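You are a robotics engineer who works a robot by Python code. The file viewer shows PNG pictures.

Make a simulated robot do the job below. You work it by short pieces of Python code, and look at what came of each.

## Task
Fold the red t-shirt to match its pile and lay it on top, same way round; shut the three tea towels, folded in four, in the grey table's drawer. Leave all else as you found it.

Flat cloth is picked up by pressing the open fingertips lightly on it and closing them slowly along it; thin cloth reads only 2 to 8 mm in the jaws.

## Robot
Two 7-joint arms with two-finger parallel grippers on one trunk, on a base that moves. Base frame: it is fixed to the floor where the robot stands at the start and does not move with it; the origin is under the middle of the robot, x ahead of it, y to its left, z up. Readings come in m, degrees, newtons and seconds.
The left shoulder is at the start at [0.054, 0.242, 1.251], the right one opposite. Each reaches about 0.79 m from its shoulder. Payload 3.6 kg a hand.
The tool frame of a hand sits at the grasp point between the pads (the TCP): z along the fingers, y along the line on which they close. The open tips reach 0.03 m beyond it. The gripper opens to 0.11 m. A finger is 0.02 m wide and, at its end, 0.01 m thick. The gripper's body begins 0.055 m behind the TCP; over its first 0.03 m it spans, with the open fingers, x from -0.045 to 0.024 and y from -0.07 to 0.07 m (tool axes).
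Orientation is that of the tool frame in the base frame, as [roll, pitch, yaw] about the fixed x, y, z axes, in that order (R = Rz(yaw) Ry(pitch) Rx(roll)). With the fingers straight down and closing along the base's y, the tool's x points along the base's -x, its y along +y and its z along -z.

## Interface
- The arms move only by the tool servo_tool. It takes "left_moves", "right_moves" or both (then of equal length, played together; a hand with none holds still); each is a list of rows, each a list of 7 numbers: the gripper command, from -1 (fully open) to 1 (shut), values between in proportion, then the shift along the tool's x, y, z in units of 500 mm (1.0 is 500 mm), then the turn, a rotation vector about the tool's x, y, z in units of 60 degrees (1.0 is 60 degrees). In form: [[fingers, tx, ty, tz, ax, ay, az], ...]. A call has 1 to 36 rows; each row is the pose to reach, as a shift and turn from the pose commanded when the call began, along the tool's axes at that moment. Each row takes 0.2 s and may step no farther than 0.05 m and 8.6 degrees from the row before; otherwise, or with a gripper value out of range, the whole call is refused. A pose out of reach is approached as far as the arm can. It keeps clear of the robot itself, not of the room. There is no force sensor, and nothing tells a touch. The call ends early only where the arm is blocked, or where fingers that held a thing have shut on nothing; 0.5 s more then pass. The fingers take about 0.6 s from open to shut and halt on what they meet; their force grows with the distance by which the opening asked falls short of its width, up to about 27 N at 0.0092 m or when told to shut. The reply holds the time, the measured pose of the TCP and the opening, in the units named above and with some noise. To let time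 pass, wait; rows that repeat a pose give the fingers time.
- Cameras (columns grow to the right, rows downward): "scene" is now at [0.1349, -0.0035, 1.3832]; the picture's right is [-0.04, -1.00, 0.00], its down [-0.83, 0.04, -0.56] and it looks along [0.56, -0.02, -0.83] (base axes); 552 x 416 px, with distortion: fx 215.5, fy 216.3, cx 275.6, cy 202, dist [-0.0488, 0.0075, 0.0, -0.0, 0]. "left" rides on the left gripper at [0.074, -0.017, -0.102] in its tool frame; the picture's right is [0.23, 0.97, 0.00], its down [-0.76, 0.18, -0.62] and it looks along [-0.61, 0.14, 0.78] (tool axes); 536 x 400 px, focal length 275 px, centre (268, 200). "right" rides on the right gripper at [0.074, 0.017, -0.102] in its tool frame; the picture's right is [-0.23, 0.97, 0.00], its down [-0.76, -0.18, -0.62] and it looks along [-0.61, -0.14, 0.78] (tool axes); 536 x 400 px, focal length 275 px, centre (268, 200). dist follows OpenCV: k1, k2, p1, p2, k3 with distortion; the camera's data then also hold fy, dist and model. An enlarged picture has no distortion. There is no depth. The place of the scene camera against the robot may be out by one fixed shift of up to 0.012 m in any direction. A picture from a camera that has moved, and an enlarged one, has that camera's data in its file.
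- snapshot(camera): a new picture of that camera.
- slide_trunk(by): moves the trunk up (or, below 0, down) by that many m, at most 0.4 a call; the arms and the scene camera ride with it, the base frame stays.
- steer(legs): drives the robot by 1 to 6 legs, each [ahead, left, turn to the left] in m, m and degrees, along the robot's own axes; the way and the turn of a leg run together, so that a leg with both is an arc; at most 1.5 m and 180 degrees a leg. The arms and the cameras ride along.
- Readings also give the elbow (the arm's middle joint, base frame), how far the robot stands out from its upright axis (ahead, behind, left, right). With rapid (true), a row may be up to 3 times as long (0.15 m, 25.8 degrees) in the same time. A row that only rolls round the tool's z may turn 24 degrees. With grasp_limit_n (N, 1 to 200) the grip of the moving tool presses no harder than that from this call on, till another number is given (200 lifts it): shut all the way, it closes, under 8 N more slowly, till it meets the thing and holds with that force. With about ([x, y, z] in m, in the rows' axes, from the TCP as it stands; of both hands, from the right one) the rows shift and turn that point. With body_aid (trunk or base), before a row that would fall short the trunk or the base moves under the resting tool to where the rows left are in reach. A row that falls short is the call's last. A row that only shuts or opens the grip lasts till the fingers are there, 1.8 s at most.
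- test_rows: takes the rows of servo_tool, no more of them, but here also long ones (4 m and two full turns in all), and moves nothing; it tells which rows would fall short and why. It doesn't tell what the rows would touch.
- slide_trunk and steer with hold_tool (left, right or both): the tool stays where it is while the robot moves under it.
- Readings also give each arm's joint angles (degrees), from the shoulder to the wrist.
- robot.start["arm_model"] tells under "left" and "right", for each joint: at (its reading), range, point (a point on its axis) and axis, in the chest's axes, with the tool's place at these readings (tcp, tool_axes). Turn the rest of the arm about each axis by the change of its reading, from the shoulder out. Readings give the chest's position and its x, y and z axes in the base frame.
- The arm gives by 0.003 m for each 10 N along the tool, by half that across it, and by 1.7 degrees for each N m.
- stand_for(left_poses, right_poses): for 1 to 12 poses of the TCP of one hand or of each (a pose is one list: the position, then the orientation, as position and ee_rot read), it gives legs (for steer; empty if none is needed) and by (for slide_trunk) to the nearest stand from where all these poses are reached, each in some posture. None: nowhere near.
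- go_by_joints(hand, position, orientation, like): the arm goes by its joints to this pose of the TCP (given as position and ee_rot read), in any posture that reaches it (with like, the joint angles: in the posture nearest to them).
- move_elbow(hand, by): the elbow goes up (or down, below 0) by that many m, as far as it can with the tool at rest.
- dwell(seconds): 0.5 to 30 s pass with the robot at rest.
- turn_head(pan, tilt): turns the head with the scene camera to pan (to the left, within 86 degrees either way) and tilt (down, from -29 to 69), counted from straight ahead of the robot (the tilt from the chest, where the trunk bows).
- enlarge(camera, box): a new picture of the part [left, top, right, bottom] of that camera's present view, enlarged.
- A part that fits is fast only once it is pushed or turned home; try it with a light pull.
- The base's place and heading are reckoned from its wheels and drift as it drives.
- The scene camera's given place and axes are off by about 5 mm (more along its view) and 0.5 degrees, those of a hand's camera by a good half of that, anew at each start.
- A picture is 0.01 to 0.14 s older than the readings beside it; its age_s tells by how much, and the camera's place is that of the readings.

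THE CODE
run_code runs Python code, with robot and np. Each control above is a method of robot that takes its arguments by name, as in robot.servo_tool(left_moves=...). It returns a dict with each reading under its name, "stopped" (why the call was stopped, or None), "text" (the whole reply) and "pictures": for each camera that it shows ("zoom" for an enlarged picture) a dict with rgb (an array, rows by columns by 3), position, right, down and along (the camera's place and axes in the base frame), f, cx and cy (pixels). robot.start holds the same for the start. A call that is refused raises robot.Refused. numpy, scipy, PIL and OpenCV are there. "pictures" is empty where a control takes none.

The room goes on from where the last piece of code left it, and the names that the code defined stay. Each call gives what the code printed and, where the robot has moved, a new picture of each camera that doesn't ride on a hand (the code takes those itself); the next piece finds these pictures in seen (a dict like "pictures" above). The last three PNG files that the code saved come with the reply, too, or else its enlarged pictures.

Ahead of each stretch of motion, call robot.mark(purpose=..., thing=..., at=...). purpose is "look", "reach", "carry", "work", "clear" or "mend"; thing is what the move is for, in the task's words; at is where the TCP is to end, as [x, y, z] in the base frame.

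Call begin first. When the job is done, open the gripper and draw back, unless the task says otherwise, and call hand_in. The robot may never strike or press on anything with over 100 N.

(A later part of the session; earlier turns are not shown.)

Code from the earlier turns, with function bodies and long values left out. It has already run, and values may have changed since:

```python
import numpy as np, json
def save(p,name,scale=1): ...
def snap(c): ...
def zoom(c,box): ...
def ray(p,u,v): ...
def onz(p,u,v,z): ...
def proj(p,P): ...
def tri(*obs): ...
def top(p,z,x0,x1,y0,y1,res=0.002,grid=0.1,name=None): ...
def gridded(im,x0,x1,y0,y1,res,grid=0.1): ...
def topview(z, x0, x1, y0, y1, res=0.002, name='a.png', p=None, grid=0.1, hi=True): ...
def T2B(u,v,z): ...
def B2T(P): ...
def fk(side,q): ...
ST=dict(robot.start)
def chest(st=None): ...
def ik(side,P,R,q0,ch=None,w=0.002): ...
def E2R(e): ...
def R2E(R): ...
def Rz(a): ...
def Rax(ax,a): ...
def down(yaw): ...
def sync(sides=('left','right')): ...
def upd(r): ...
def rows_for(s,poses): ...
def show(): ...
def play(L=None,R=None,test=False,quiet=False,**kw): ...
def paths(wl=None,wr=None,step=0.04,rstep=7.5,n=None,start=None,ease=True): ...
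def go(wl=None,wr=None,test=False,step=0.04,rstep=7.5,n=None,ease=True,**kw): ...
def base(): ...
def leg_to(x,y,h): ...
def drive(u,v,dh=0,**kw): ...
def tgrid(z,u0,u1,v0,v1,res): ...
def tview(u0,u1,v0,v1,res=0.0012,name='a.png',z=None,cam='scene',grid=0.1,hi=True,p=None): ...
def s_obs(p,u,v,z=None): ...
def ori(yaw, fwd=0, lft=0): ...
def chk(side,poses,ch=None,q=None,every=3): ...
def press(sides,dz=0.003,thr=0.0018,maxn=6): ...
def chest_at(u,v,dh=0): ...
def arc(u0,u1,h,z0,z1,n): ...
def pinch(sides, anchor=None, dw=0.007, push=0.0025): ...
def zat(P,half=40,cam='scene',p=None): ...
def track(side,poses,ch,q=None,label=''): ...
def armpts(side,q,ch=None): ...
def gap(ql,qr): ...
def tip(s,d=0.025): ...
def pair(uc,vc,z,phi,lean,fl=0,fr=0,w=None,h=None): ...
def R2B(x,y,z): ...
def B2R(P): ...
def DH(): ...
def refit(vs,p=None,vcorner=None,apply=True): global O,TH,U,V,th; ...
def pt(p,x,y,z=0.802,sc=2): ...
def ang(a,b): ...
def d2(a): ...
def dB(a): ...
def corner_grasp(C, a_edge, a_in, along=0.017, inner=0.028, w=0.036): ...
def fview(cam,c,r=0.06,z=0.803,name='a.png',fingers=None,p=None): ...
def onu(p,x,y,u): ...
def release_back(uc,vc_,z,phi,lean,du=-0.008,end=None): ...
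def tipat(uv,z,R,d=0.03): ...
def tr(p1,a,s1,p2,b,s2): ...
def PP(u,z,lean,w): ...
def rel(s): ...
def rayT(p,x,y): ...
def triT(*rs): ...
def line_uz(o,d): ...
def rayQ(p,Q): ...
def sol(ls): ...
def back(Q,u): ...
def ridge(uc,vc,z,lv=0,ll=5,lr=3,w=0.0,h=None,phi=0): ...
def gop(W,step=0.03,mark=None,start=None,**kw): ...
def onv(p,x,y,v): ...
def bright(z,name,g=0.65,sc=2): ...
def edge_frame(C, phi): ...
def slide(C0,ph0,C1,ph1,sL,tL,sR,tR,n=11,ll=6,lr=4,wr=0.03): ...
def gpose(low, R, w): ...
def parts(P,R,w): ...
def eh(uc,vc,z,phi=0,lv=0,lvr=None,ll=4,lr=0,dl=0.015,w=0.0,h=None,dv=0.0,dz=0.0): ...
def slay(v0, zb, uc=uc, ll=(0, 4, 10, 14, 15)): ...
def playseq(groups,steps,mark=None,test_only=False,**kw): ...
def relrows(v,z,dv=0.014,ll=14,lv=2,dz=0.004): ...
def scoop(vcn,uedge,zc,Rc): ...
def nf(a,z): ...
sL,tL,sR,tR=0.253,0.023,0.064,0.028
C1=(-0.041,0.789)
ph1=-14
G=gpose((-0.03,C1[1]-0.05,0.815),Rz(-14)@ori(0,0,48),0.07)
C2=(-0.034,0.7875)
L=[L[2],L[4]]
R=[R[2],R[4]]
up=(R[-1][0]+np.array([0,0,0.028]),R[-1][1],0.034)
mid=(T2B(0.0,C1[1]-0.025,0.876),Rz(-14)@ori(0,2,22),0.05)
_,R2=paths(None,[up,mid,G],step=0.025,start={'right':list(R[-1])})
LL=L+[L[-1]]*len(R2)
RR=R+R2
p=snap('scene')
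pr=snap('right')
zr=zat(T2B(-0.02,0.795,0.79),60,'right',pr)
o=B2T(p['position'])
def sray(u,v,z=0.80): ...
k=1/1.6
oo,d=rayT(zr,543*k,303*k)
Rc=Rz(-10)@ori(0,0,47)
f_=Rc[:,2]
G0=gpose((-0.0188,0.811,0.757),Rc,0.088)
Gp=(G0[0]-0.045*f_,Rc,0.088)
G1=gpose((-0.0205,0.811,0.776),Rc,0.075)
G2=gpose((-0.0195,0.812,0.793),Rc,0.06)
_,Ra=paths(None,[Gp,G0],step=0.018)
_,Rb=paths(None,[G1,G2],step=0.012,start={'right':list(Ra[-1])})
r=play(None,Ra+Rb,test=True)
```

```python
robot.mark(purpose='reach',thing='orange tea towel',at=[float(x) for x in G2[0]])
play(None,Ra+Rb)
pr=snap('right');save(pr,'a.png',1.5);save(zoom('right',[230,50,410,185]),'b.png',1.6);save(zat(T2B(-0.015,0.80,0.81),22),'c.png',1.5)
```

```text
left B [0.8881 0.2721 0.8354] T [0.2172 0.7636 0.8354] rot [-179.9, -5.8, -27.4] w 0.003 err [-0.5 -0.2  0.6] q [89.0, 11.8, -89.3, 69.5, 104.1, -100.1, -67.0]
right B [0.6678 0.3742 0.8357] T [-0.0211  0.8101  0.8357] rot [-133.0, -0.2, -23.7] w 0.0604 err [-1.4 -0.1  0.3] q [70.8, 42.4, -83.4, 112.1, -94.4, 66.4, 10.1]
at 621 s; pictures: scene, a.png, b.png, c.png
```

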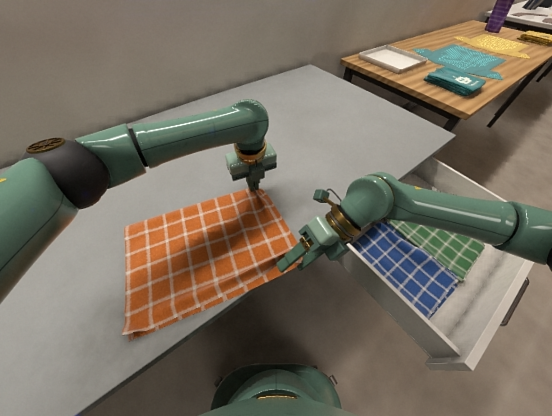

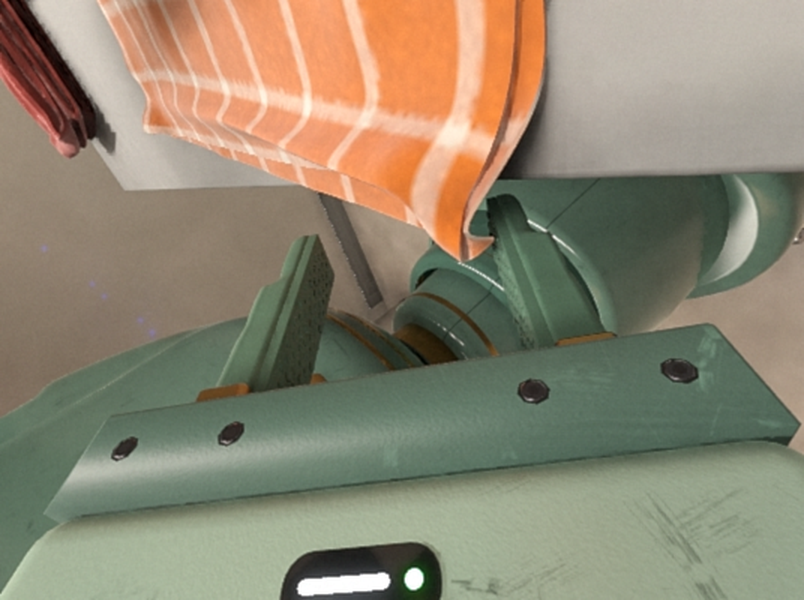

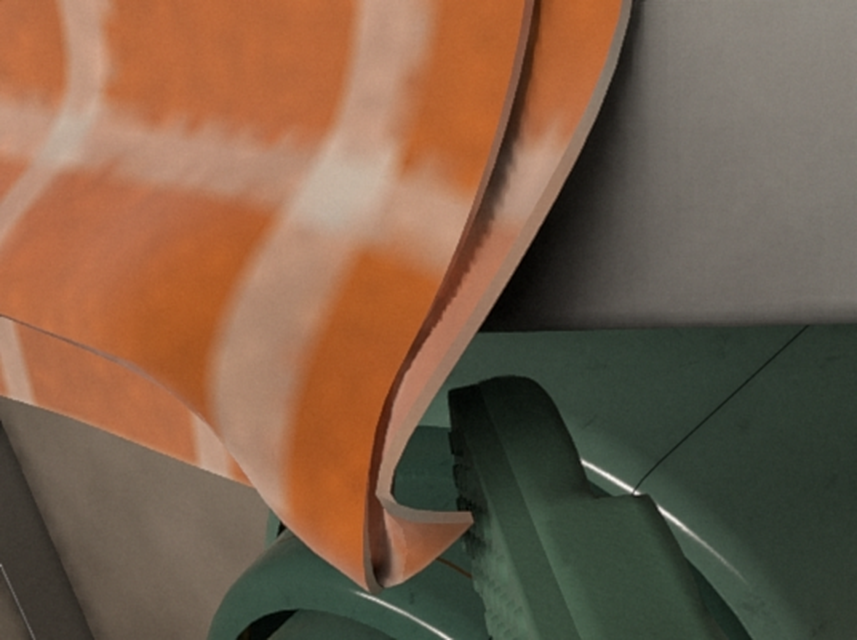

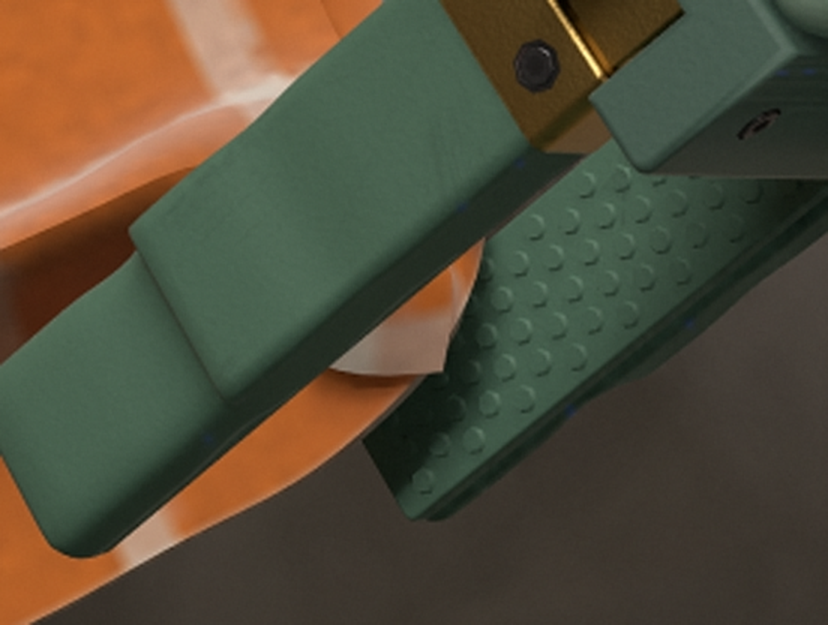

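```python
zr=zoom('right',[230,50,410,185]);zs=zat(T2B(-0.015,0.80,0.81),22)
print('topcorner',triT(rayT(zs,445/1.5,372/1.5),rayT(zr,375/1.6,585/1.6)))
P=np.array(ST['right_position']);Rm=E2R(ST['right_ee_rot']);n=Rm[:,1] if Rm[2,1]>0 else -Rm[:,1]
low=P-n*ST['right_width']/2+0.03*Rm[:,2]
o_,d_=ray(zr,470/1.6,520/1.6);X=o_+d_*((low-o_)@n)/(d_@n)
print('tip on pad',B2T(X).round(4),'x',((X-low)@Rm[:,0]).round(4),'depth',(-(X-low)@Rm[:,2]).round(4))
for nm,px in(('padcorner_in',(450,390)),):
    o_,d_=ray(zr,px[0]/1.6,px[1]/1.6);X=o_+d_*((low-o_)@n)/(d_@n);print(nm,B2T(X).round(4),((X-low)@Rm[:,0]).round(4),(-(X-low)@Rm[:,2]).round(4))
for nm,px in(('pad outer tip',(412,515)),('topcorner shadow',(445,372))):
    o_,d_=ray(zs,px[0]/1.5,px[1]/1.5);X=o_+d_*((low-o_)@n)/(d_@n);print(nm,B2T(X).round(4),((X-low)@Rm[:,0]).round(4),(-(X-low)@Rm[:,2]).round(4))
for px in[(490,330),(850,322)]:
    oo,d=rayT(zr,px[0]/1.6,px[1]/1.6);print('edge',(oo+d*(0.80-oo[2])/d[2]).round(4))
```

```text
topcorner (array([-0.0244,  0.8036,  0.815 ]), [0.0001, 0.0001])
tip on pad [-0.0204  0.796   0.8073] x 0.003 depth 0.0207
padcorner_in [-0.0081  0.7973  0.8041] 0.0149 0.016
pad outer tip [-0.0301  0.8114  0.7946] -0.0093 0.0022
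topcorner shadow [-0.0215  0.7999  0.8039] 0.0013 0.0158
edge [-0.004   0.7945  0.8   ]
edge [-0.0042  0.7607  0.8   ]
at 621 s; pictures: 1487_zoom.png, 1489_zoom.png
```

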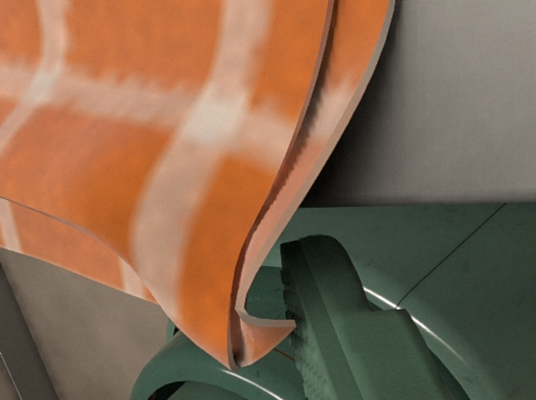

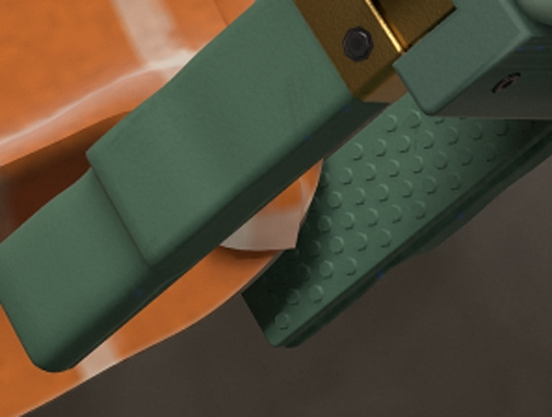

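```python
low=np.array([-0.0162,0.8145,0.7945])
g=gpose(low,Rc,0.005)
Rb=[gpose(low-np.array([0.0015,0.001,0.0005]),Rc,0.046),gpose(low,Rc,0.033),gpose(low,Rc,0.022),gpose(low,Rc,0.013),(g[0],Rc,0.004),(g[0],Rc,0.0),(g[0],Rc,0.0)]
robot.mark(purpose='reach',thing='orange tea towel',at=[float(x) for x in g[0]])
play(None,Rb)
save(zoom('right',[190,50,370,185]),'a.png',1.6);save(zat(T2B(-0.015,0.81,0.81),22),'b.png',1.5)
```

```text
left B [0.888  0.2722 0.8355] T [0.2171 0.7636 0.8355] rot [-179.9, -5.8, -27.4] w 0.003 err [-0.6 -0.1  0.7] q [89.0, 11.8, -89.3, 69.5, 104.1, -100.1, -67.0]
right B [0.6646 0.3581 0.8172] T [-0.0204  0.7937  0.8172] rot [-133.1, 0.2, -23.7] w 0.0027 err [-0.8 -0.7  0.4] q [69.6, 42.9, -83.8, 108.1, -92.8, 67.1, 4.7]
at 623 s; pictures: scene, a.png, b.png
```

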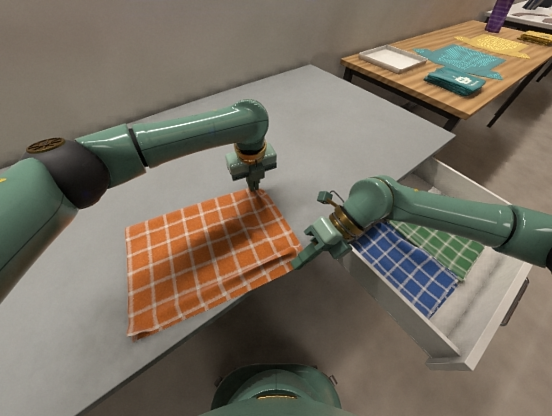

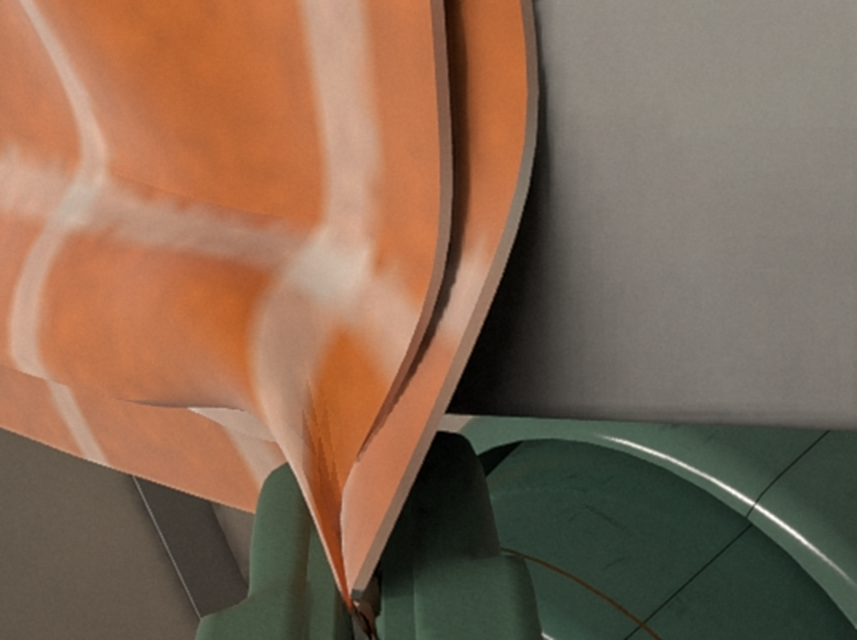

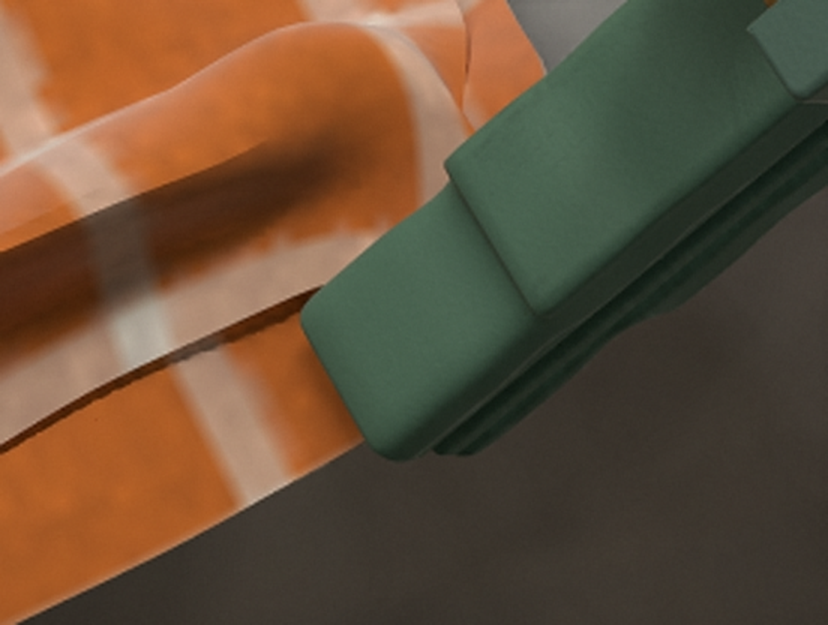

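```python
he=0.1205;v_=0.79
W=[eh(0.103,v_+0.005,0.875,-12,0,32,6,0),eh(0.125,v_+0.045,1.02,0,-2,5,6,0),eh(0.135,v_+0.04,1.16,20,-14,-14,4,0),eh(0.115,v_-0.03,1.235,46,-28,-28,0,0)]
L,R=paths([x[0] for x in W],[x[1] for x in W],step=0.03)
r=play(L,R,test=True)
dist=[np.linalg.norm(a[0]+0.025*a[1][:,2]-b[0]-0.02*b[1][:,2]) for a,b in zip(L,R)]
print(np.round(dist,3),np.linalg.norm(tip('left')-tip('right',0.02)))
print([B2T(b[0]+0.03*b[1][:,2]).round(3).tolist() for b in R[:5]])
```

```text
every row is in reach
[0.242 0.243 0.243 0.244 0.244 0.244 0.244 0.243 0.243 0.243 0.242 0.241
 0.241 0.242 0.243 0.242 0.24  0.24  0.241 0.242] 0.24179783172458735
[[-0.016, 0.817, 0.806], [-0.016, 0.819, 0.826], [-0.015, 0.821, 0.852], [-0.014, 0.823, 0.878], [-0.012, 0.827, 0.904]]
at 623 s; pictures: scene
```

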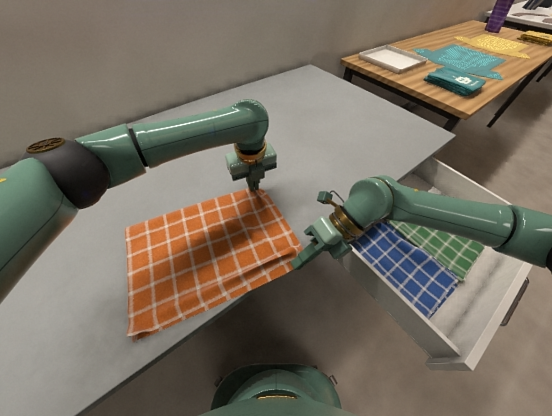

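```python
he=0.1195
W=[eh(0.103,v_+0.005,0.875,-12,0,32,6,0),eh(0.125,v_+0.045,1.02,0,-2,5,6,0),eh(0.135,v_+0.04,1.16,20,-14,-14,4,0),eh(0.115,v_-0.03,1.235,46,-28,-28,0,0)]
gop(W,step=0.028,mark=('carry','orange tea towel'))
save(snap('scene'),'a.png',2);save(snap('right'),'b.png',1.5);save(snap('left'),'c.png',1.5)
```

```text
every row is in reach
left B [0.8859 0.3607 1.2444] T [0.1939 0.8491 1.2444] rot [152.1, 0.2, 32.1] w 0.003 err [-0.7  0.   0.6] q [143.4, 28.9, -92.2, 92.2, 140.0, -110.8, 3.3]
right B [0.6803 0.2393 1.2574] T [0.0232 0.6821 1.2574] rot [151.9, 0.2, 32.0] w 0.0027 err [-0.3 -0.   0.3] q [153.4, 28.5, -99.3, 96.6, -108.3, 114.3, -55.1]
at 629 s; pictures: scene, a.png, b.png, c.png
```

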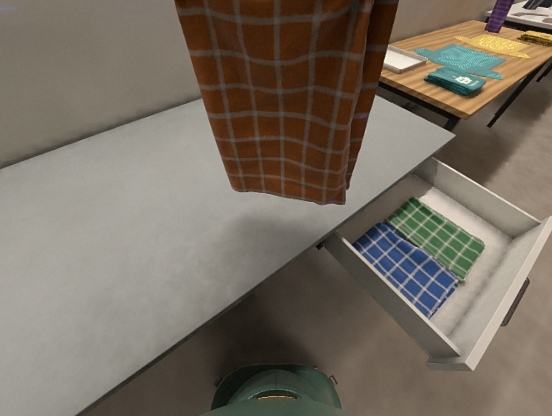

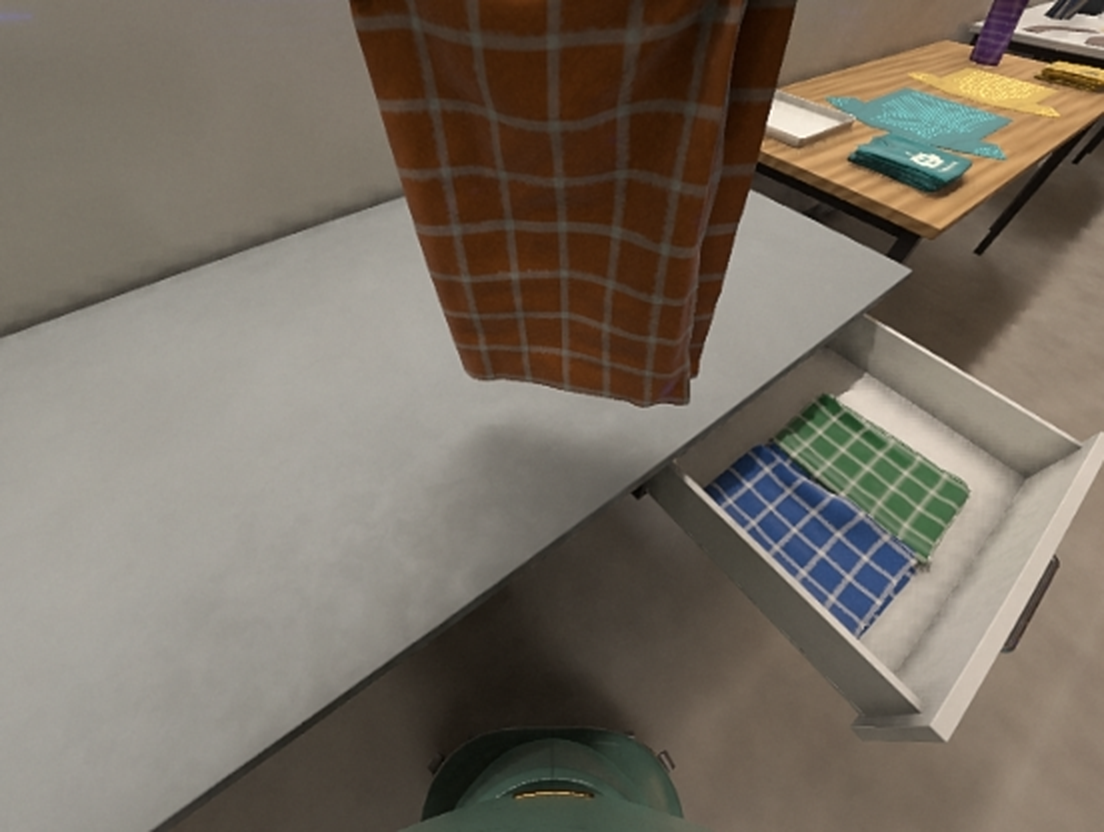

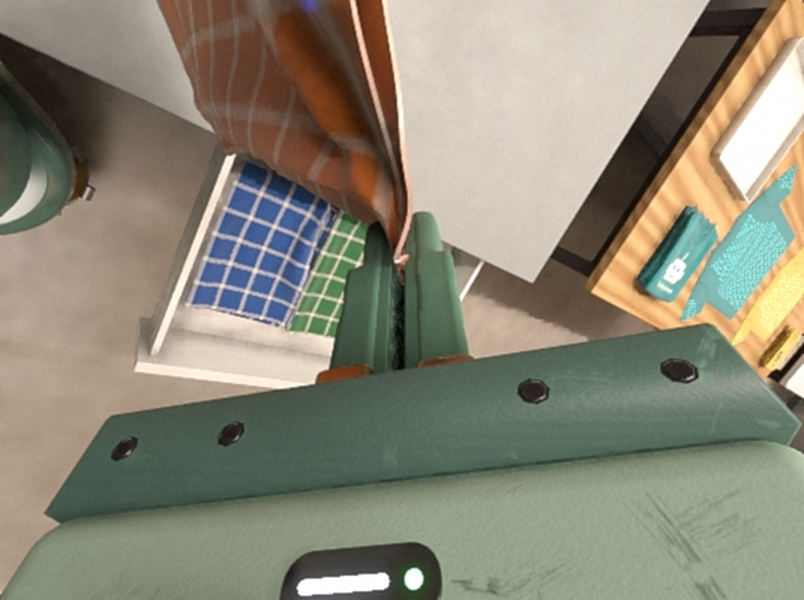

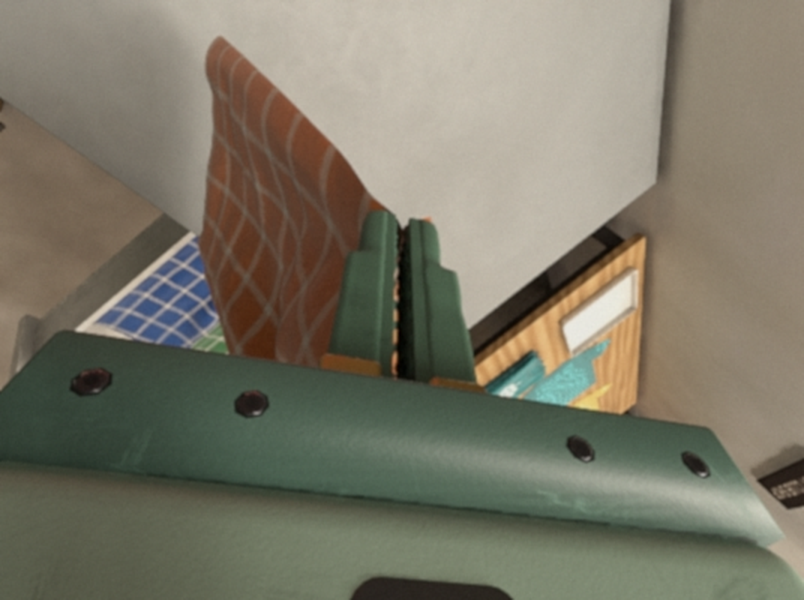

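```python
robot.mark(purpose='carry',thing='orange tea towel',at=[float(x) for x in T2B(-0.33,0.39,1.257)])
drive(-0.238,0.882,-87)
p=snap('scene');save(p,'a.png',2);show()
refit(np.arange(0.45,0.95,0.03),p,apply=False)
tview(-0.45,0.15,0.0,0.75,0.0009,'b.png',z=0.655,p=p,grid=0.05)
```

```text
leg [ 1.9900e-01 -4.4000e-02 -5.0111e+01] stopped None base T [-0.235  0.879  0.   ] dh -86.3
left B [ 0.4959 -0.0372  1.2446] T [-0.0898  0.3696  1.2446] rot [152.1, 0.3, -17.4] w 0.003 err [0. 0. 0.] q [143.3, 29.0, -92.2, 92.3, 140.0, -110.8, 3.4]
right B [0.27   0.041  1.2574] T [-0.3279  0.3916  1.2574] rot [151.9, 0.3, -17.1] w 0.0027 err [0. 0. 0.] q [153.3, 28.7, -99.2, 96.8, -108.2, 114.1, -55.4]
edge fit: u0 -0.0040, turn -0.49 deg, n 12/17, res 0.0003
at 633 s; pictures: scene, a.png, b.png
```

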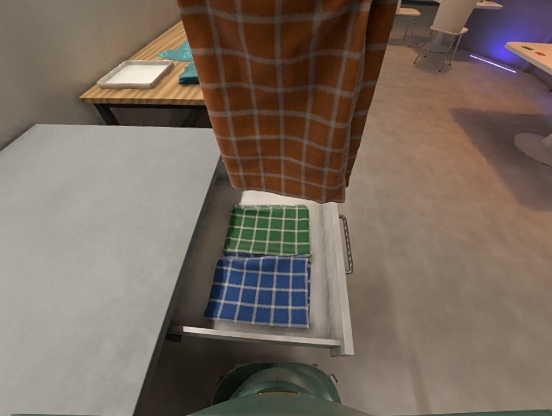

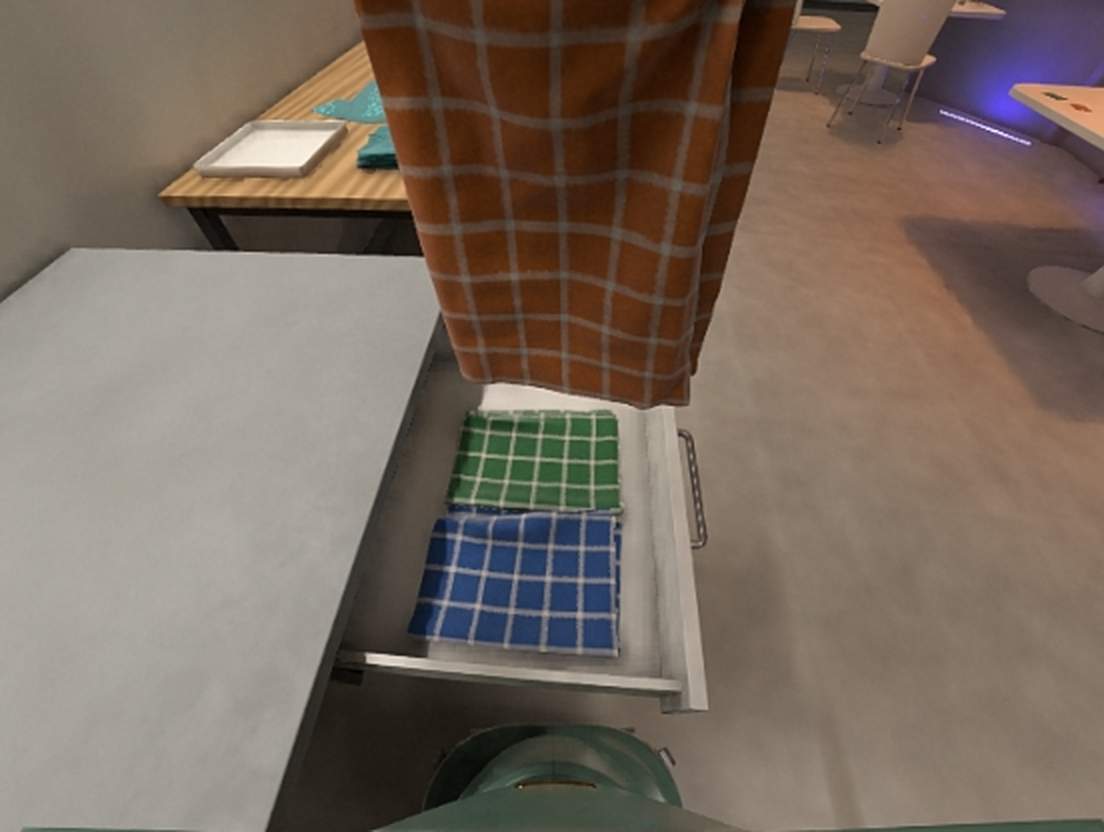

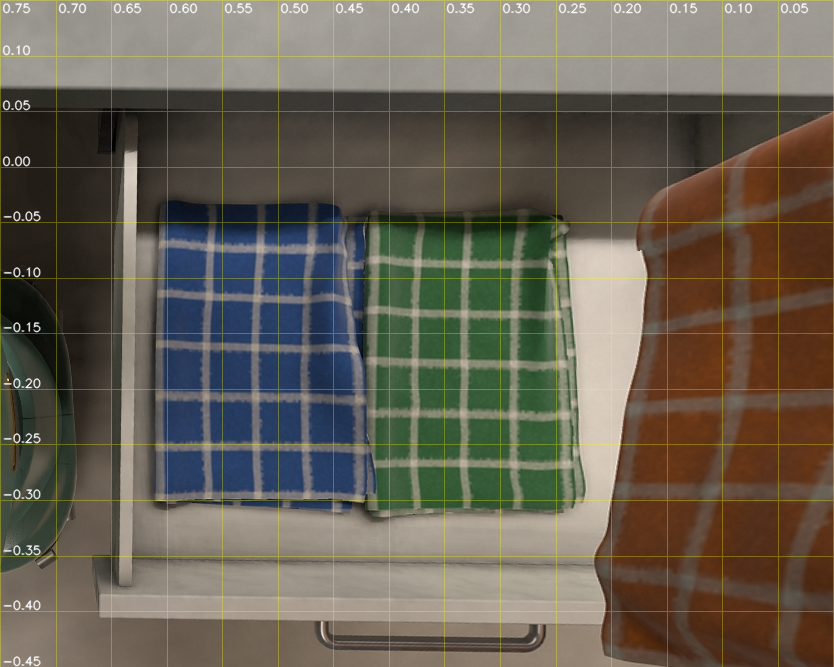

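```python
refit(np.arange(0.45,0.95,0.03),p)
for px in[(70/2,248/2),(250/2,253/2),(420/2,257/2)]: print('right edge',B2T(onz(p,px[0],px[1],0.80)).round(3))
print(B2T(tip('left')).round(3),B2T(tip('right')).round(3),B2T([base()[0],base()[1],0]).round(3),DH())
pr=snap('right');pl=snap('left')
zs=zoom('scene',[215,160,365,250]);save(zs,'a.png',1.6)
print('BL',triT(rayT(p,233,189),rayT(pl,218/1.5,38/1.5)))
tview(-0.45,0.05,0.1,0.7,0.0007,'b.png',z=0.655,p=p,grid=0.05)
save(pr,'c.png',1.5)
```

```text
edge fit: u0 -0.0040, turn -0.49 deg, n 12/17, res 0.0003
right edge [ 0.821 -0.006  0.8  ]
right edge [ 0.414 -0.001  0.8  ]
right edge [ 0.073 -0.002  0.8  ]
[-0.09   0.357  1.223] [-0.328  0.377  1.235] [-0.239  0.877  0.   ] -85.79770704963803
BL (array([-0.0993,  0.3631,  0.8828]), [0.0011, 0.0011])
at 633 s; pictures: a.png, b.png, c.png
```

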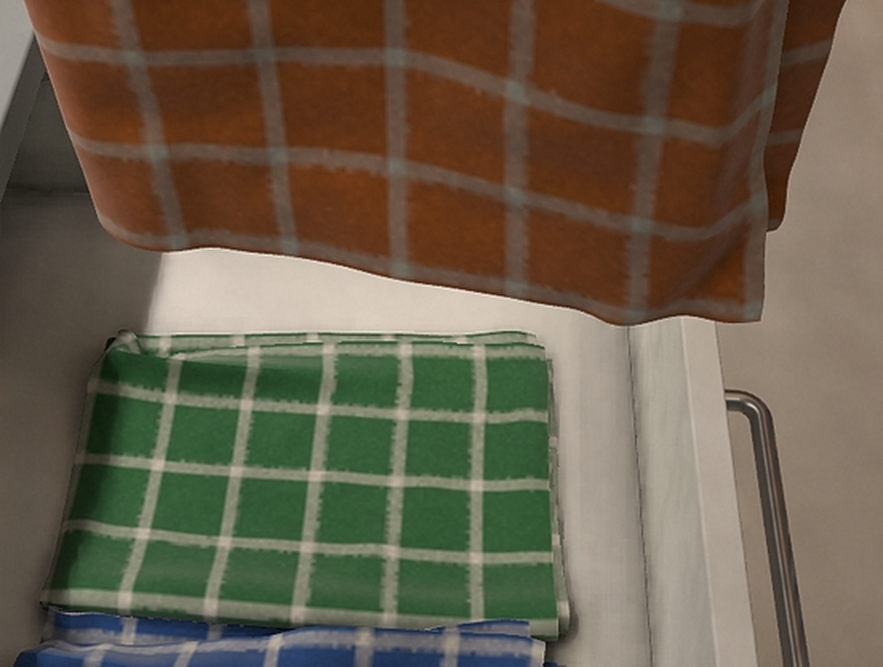

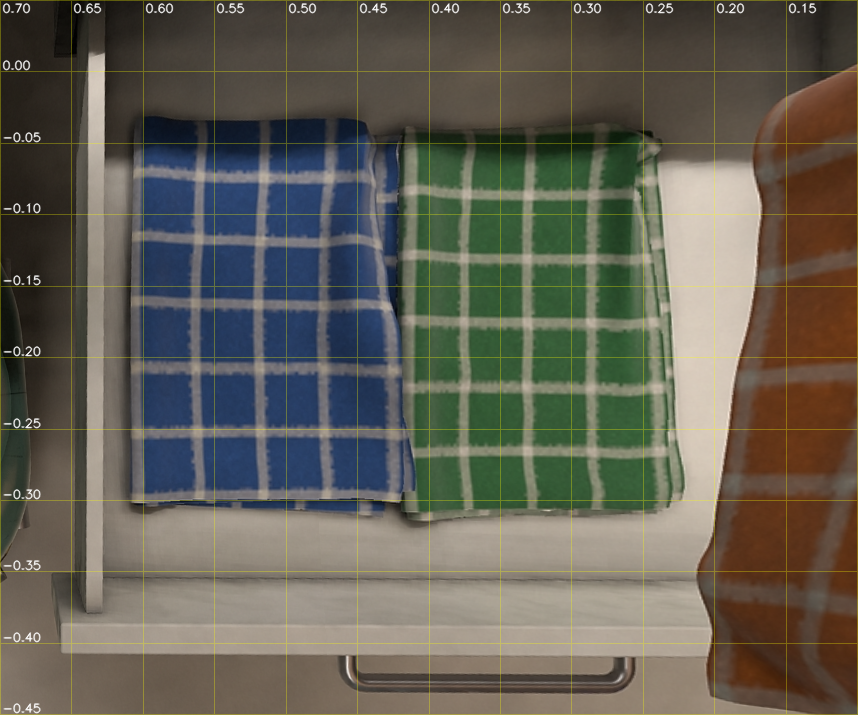

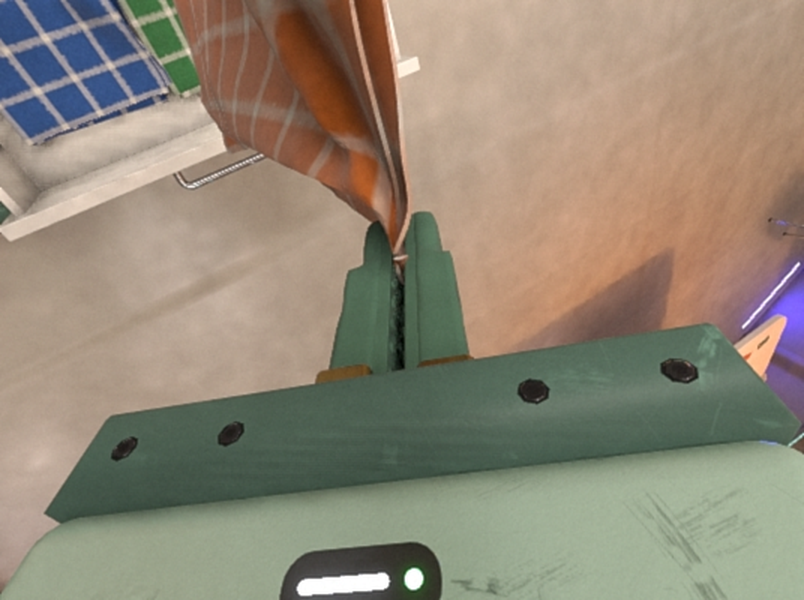

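```python
for nm in('A','B','C'):
    try:
        X=globals()[nm]
        print(nm,[ (B2T(x[1][0]+0.025*x[1][1][:,2]).round(3).tolist()) for x in X])
    except Exception as e: print(nm,e)
for nm in('v0','zb','uc'): print(nm,globals().get(nm))
for px in[(233,189),(344.5,204),(347.5,191),(290,196)]:
    o_,d_=rayT(p,*px);print(px,[(o_+d_*(z-o_[2])/d_[2]).round(3).tolist() for z in(0.87,0.88,0.89)])
import linecache
ks=[k for k in linecache.cache.keys() if 'code' in k.lower() or '<' in k]
print(len(ks),ks[-5:])
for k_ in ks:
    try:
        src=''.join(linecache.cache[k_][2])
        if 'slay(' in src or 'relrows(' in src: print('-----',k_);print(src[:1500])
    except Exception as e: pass
```

```text
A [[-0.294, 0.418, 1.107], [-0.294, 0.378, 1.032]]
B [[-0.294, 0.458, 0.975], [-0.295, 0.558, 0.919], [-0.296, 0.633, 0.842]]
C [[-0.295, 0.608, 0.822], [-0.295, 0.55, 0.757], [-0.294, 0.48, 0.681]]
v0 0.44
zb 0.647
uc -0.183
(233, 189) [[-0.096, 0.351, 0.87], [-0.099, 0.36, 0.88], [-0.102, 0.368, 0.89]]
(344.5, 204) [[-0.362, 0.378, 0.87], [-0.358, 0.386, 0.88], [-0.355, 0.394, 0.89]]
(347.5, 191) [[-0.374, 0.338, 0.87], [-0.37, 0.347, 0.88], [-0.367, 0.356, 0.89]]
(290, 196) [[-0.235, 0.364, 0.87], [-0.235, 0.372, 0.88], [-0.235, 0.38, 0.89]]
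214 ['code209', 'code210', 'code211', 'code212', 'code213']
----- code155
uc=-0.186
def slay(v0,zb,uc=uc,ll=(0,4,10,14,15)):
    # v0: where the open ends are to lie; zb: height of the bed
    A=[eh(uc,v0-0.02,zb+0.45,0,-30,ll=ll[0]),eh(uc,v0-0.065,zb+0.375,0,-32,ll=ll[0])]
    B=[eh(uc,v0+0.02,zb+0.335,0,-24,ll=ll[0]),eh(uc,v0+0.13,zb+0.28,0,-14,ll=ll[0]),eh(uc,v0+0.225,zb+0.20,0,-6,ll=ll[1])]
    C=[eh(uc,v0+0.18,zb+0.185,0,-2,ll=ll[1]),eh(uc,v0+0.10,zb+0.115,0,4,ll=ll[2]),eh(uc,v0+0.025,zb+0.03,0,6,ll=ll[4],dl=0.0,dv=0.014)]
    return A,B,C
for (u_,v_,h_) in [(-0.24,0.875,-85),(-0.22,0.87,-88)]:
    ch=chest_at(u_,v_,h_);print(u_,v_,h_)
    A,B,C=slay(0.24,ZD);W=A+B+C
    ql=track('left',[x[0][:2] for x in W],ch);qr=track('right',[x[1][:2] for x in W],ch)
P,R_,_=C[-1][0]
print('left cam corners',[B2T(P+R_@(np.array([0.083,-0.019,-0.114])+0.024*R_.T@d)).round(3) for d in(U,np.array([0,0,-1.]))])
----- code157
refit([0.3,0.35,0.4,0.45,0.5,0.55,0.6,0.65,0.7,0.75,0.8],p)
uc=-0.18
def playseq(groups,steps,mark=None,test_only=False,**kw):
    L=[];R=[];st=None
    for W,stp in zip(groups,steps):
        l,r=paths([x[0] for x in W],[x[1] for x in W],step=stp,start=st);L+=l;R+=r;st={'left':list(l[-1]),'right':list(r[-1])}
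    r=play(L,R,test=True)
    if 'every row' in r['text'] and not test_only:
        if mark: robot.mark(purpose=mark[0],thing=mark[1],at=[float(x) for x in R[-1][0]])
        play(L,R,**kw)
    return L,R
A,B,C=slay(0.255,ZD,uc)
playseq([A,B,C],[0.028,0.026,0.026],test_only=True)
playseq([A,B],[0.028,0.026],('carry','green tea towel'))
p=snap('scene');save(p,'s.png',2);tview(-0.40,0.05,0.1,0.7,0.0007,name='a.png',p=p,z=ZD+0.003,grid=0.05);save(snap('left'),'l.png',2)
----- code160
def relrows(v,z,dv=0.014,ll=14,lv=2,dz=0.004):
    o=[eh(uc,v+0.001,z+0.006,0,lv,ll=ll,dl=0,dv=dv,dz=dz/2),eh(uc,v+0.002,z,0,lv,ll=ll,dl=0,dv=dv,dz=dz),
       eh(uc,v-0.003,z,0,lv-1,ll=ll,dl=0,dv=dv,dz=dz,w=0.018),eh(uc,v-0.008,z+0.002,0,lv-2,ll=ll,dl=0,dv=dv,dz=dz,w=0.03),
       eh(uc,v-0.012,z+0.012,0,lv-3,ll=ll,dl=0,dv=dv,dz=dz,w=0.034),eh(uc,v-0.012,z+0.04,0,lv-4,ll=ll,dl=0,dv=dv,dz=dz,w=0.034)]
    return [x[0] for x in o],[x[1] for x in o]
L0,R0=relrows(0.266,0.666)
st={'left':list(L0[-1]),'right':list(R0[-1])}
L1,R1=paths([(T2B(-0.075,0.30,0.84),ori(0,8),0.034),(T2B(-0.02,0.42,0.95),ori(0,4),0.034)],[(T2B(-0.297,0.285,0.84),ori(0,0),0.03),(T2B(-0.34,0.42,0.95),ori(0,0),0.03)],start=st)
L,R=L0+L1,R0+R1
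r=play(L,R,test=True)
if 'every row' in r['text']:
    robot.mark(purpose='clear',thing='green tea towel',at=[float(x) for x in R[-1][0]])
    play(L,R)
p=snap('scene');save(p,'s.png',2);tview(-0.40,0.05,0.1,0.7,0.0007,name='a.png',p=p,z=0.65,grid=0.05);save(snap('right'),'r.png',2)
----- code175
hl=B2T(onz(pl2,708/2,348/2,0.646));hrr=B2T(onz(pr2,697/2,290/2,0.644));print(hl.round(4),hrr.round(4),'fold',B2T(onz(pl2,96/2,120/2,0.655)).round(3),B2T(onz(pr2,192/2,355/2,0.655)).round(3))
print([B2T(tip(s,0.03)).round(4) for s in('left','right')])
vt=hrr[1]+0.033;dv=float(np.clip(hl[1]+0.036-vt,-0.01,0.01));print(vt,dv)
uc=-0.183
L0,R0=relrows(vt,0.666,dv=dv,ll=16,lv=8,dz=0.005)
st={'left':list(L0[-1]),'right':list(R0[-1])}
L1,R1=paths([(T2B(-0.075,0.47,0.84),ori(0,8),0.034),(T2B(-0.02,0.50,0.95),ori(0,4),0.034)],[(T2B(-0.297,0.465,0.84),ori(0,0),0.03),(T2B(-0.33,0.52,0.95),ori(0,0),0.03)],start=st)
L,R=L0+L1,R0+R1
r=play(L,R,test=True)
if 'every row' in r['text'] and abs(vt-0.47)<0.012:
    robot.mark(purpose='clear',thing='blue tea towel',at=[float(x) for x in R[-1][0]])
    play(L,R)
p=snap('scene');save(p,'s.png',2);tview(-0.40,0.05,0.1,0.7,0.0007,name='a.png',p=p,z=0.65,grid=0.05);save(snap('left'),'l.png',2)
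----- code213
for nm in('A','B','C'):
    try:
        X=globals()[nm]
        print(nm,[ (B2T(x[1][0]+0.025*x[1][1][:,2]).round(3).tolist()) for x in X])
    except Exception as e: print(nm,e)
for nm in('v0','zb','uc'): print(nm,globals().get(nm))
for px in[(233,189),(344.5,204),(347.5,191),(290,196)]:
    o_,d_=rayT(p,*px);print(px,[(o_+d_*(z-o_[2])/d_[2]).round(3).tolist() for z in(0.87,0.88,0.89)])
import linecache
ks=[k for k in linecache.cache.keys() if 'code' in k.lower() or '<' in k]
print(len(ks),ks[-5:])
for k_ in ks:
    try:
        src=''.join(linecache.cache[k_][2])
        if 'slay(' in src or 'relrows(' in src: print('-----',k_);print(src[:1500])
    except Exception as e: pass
at 633 s; pictures: none, as the robot has not moved
```

```python
v0=0.243;zb=0.657;uc=-0.176;dl_=0.003
A=[eh(uc,v0+0.02,zb+0.47,0,-28,ll=0,dl=dl_),eh(uc,v0-0.055,zb+0.388,0,-32,ll=0,dl=dl_)]
B=[eh(uc,v0+0.02,zb+0.331,0,-24,ll=0,dl=dl_),eh(uc,v0+0.12,zb+0.274,0,-14,ll=0,dl=dl_),eh(uc,v0+0.20,zb+0.195,0,-6,ll=4,dl=dl_)]
C=[eh(uc,v0+0.17,zb+0.175,0,-2,ll=5,dl=dl_),eh(uc,v0+0.11,zb+0.11,0,4,ll=10,dl=0.0),eh(uc,v0+0.035,zb+0.034,0,8,ll=15,dl=0.0,dv=0.0)]
playseq([A,B,C],[0.028,0.026,0.026],test_only=True)
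playseq([A,B],[0.028,0.026],('carry','orange tea towel'))
p=snap('scene');save(p,'s.png',2);tview(-0.40,0.05,0.1,0.7,0.0007,name='a.png',p=p,z=zb,grid=0.05);pl=snap('left');save(pl,'l.png',2)
```

```text
left hand would fall short: row 36 (row 36: the arm is stretched; short by 0.01 m and 1.0 degrees; the last pose is in reach with the trunk moved by -0.1 m; with body_aid the robot looks for a place from which the rows are in reach)
every row is in reach
left B [0.5451 0.0292 0.8738] T [-0.0577  0.4453  0.8738] rot [173.9, -3.9, -14.3] w 0.003 err [ 0.3 -0.  -0. ] q [106.5, 37.0, -108.4, 119.5, 106.3, -92.4, 17.4]
right B [0.3148 0.0887 0.8762] T [-0.2956  0.4461  0.8762] rot [174.1, 0.1, -14.1] w 0.0027 err [ 0.   0.5 -0.7] q [108.2, 27.8, -109.3, 118.7, -124.5, 87.6, -19.6]
at 640 s; pictures: scene, s.png, a.png, l.png
```

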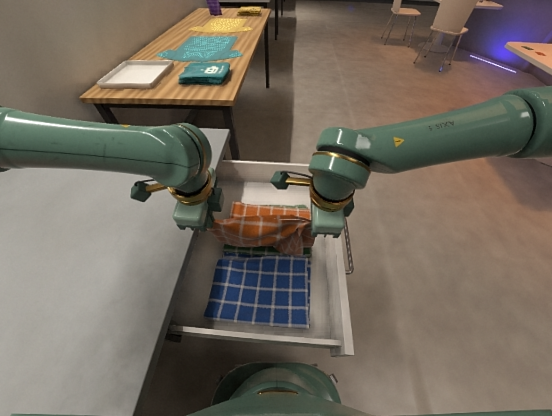

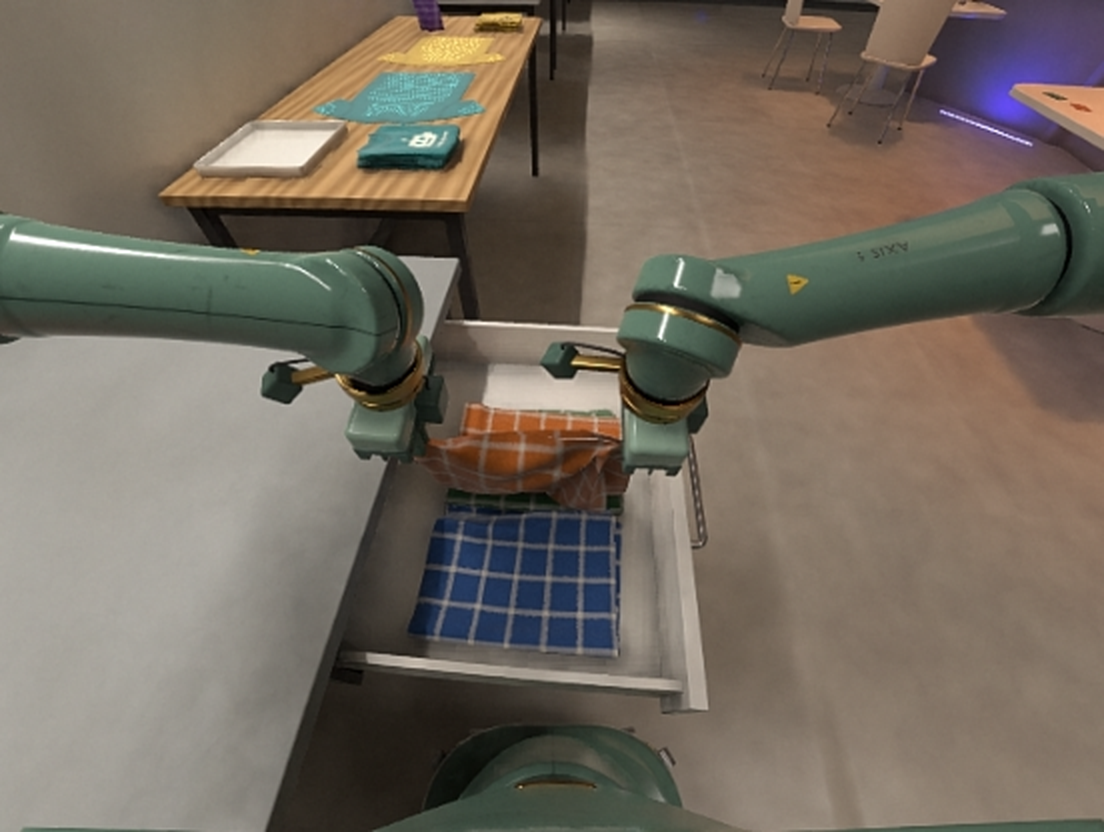

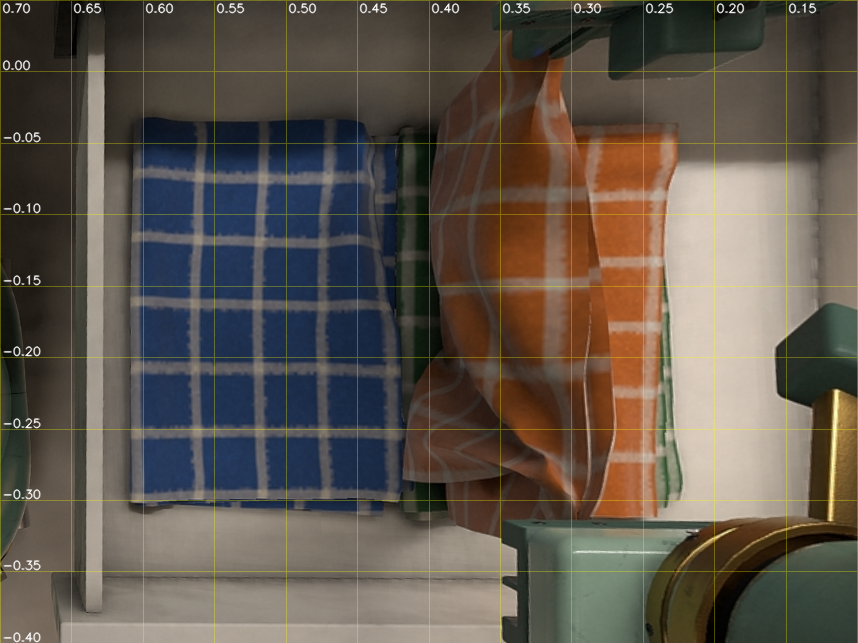

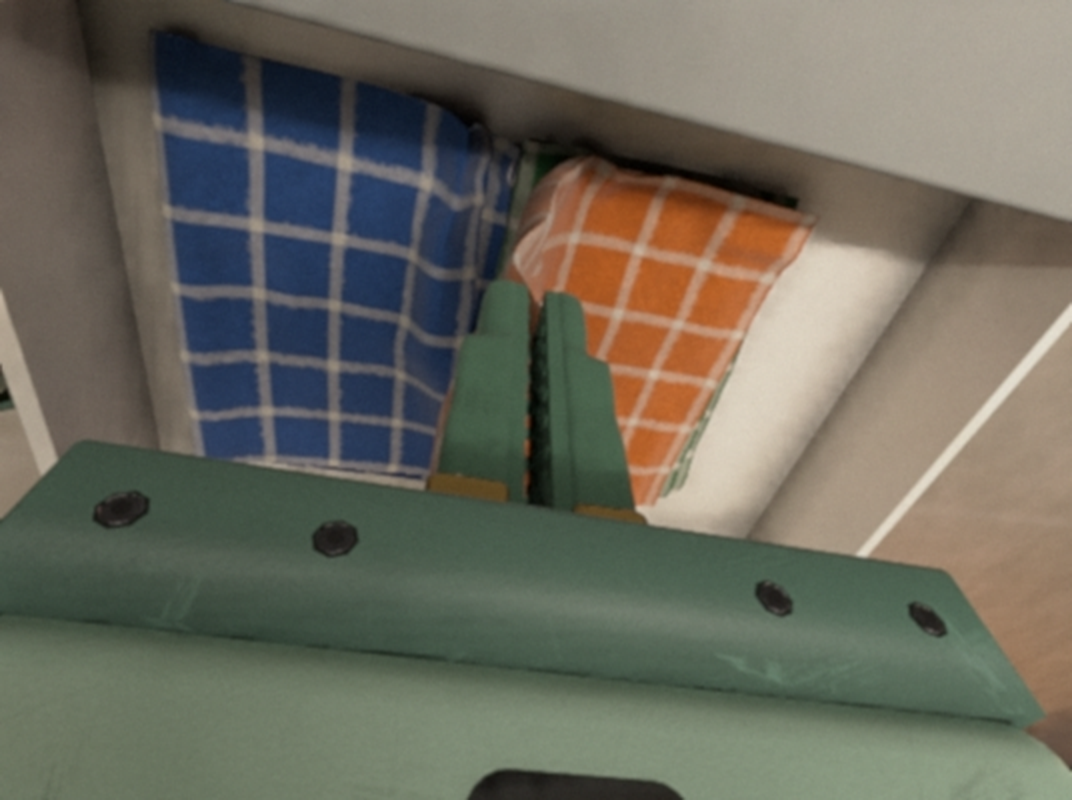

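```python
save(zoom('scene',[255,200,335,265]),'a.png',1.7);pr=snap('right');save(pr,'b.png',2);bright(zoom('left',[200,60,420,260]),'c.png',1.3)
```

```text
at 640 s; pictures: a.png, b.png, c.png
```

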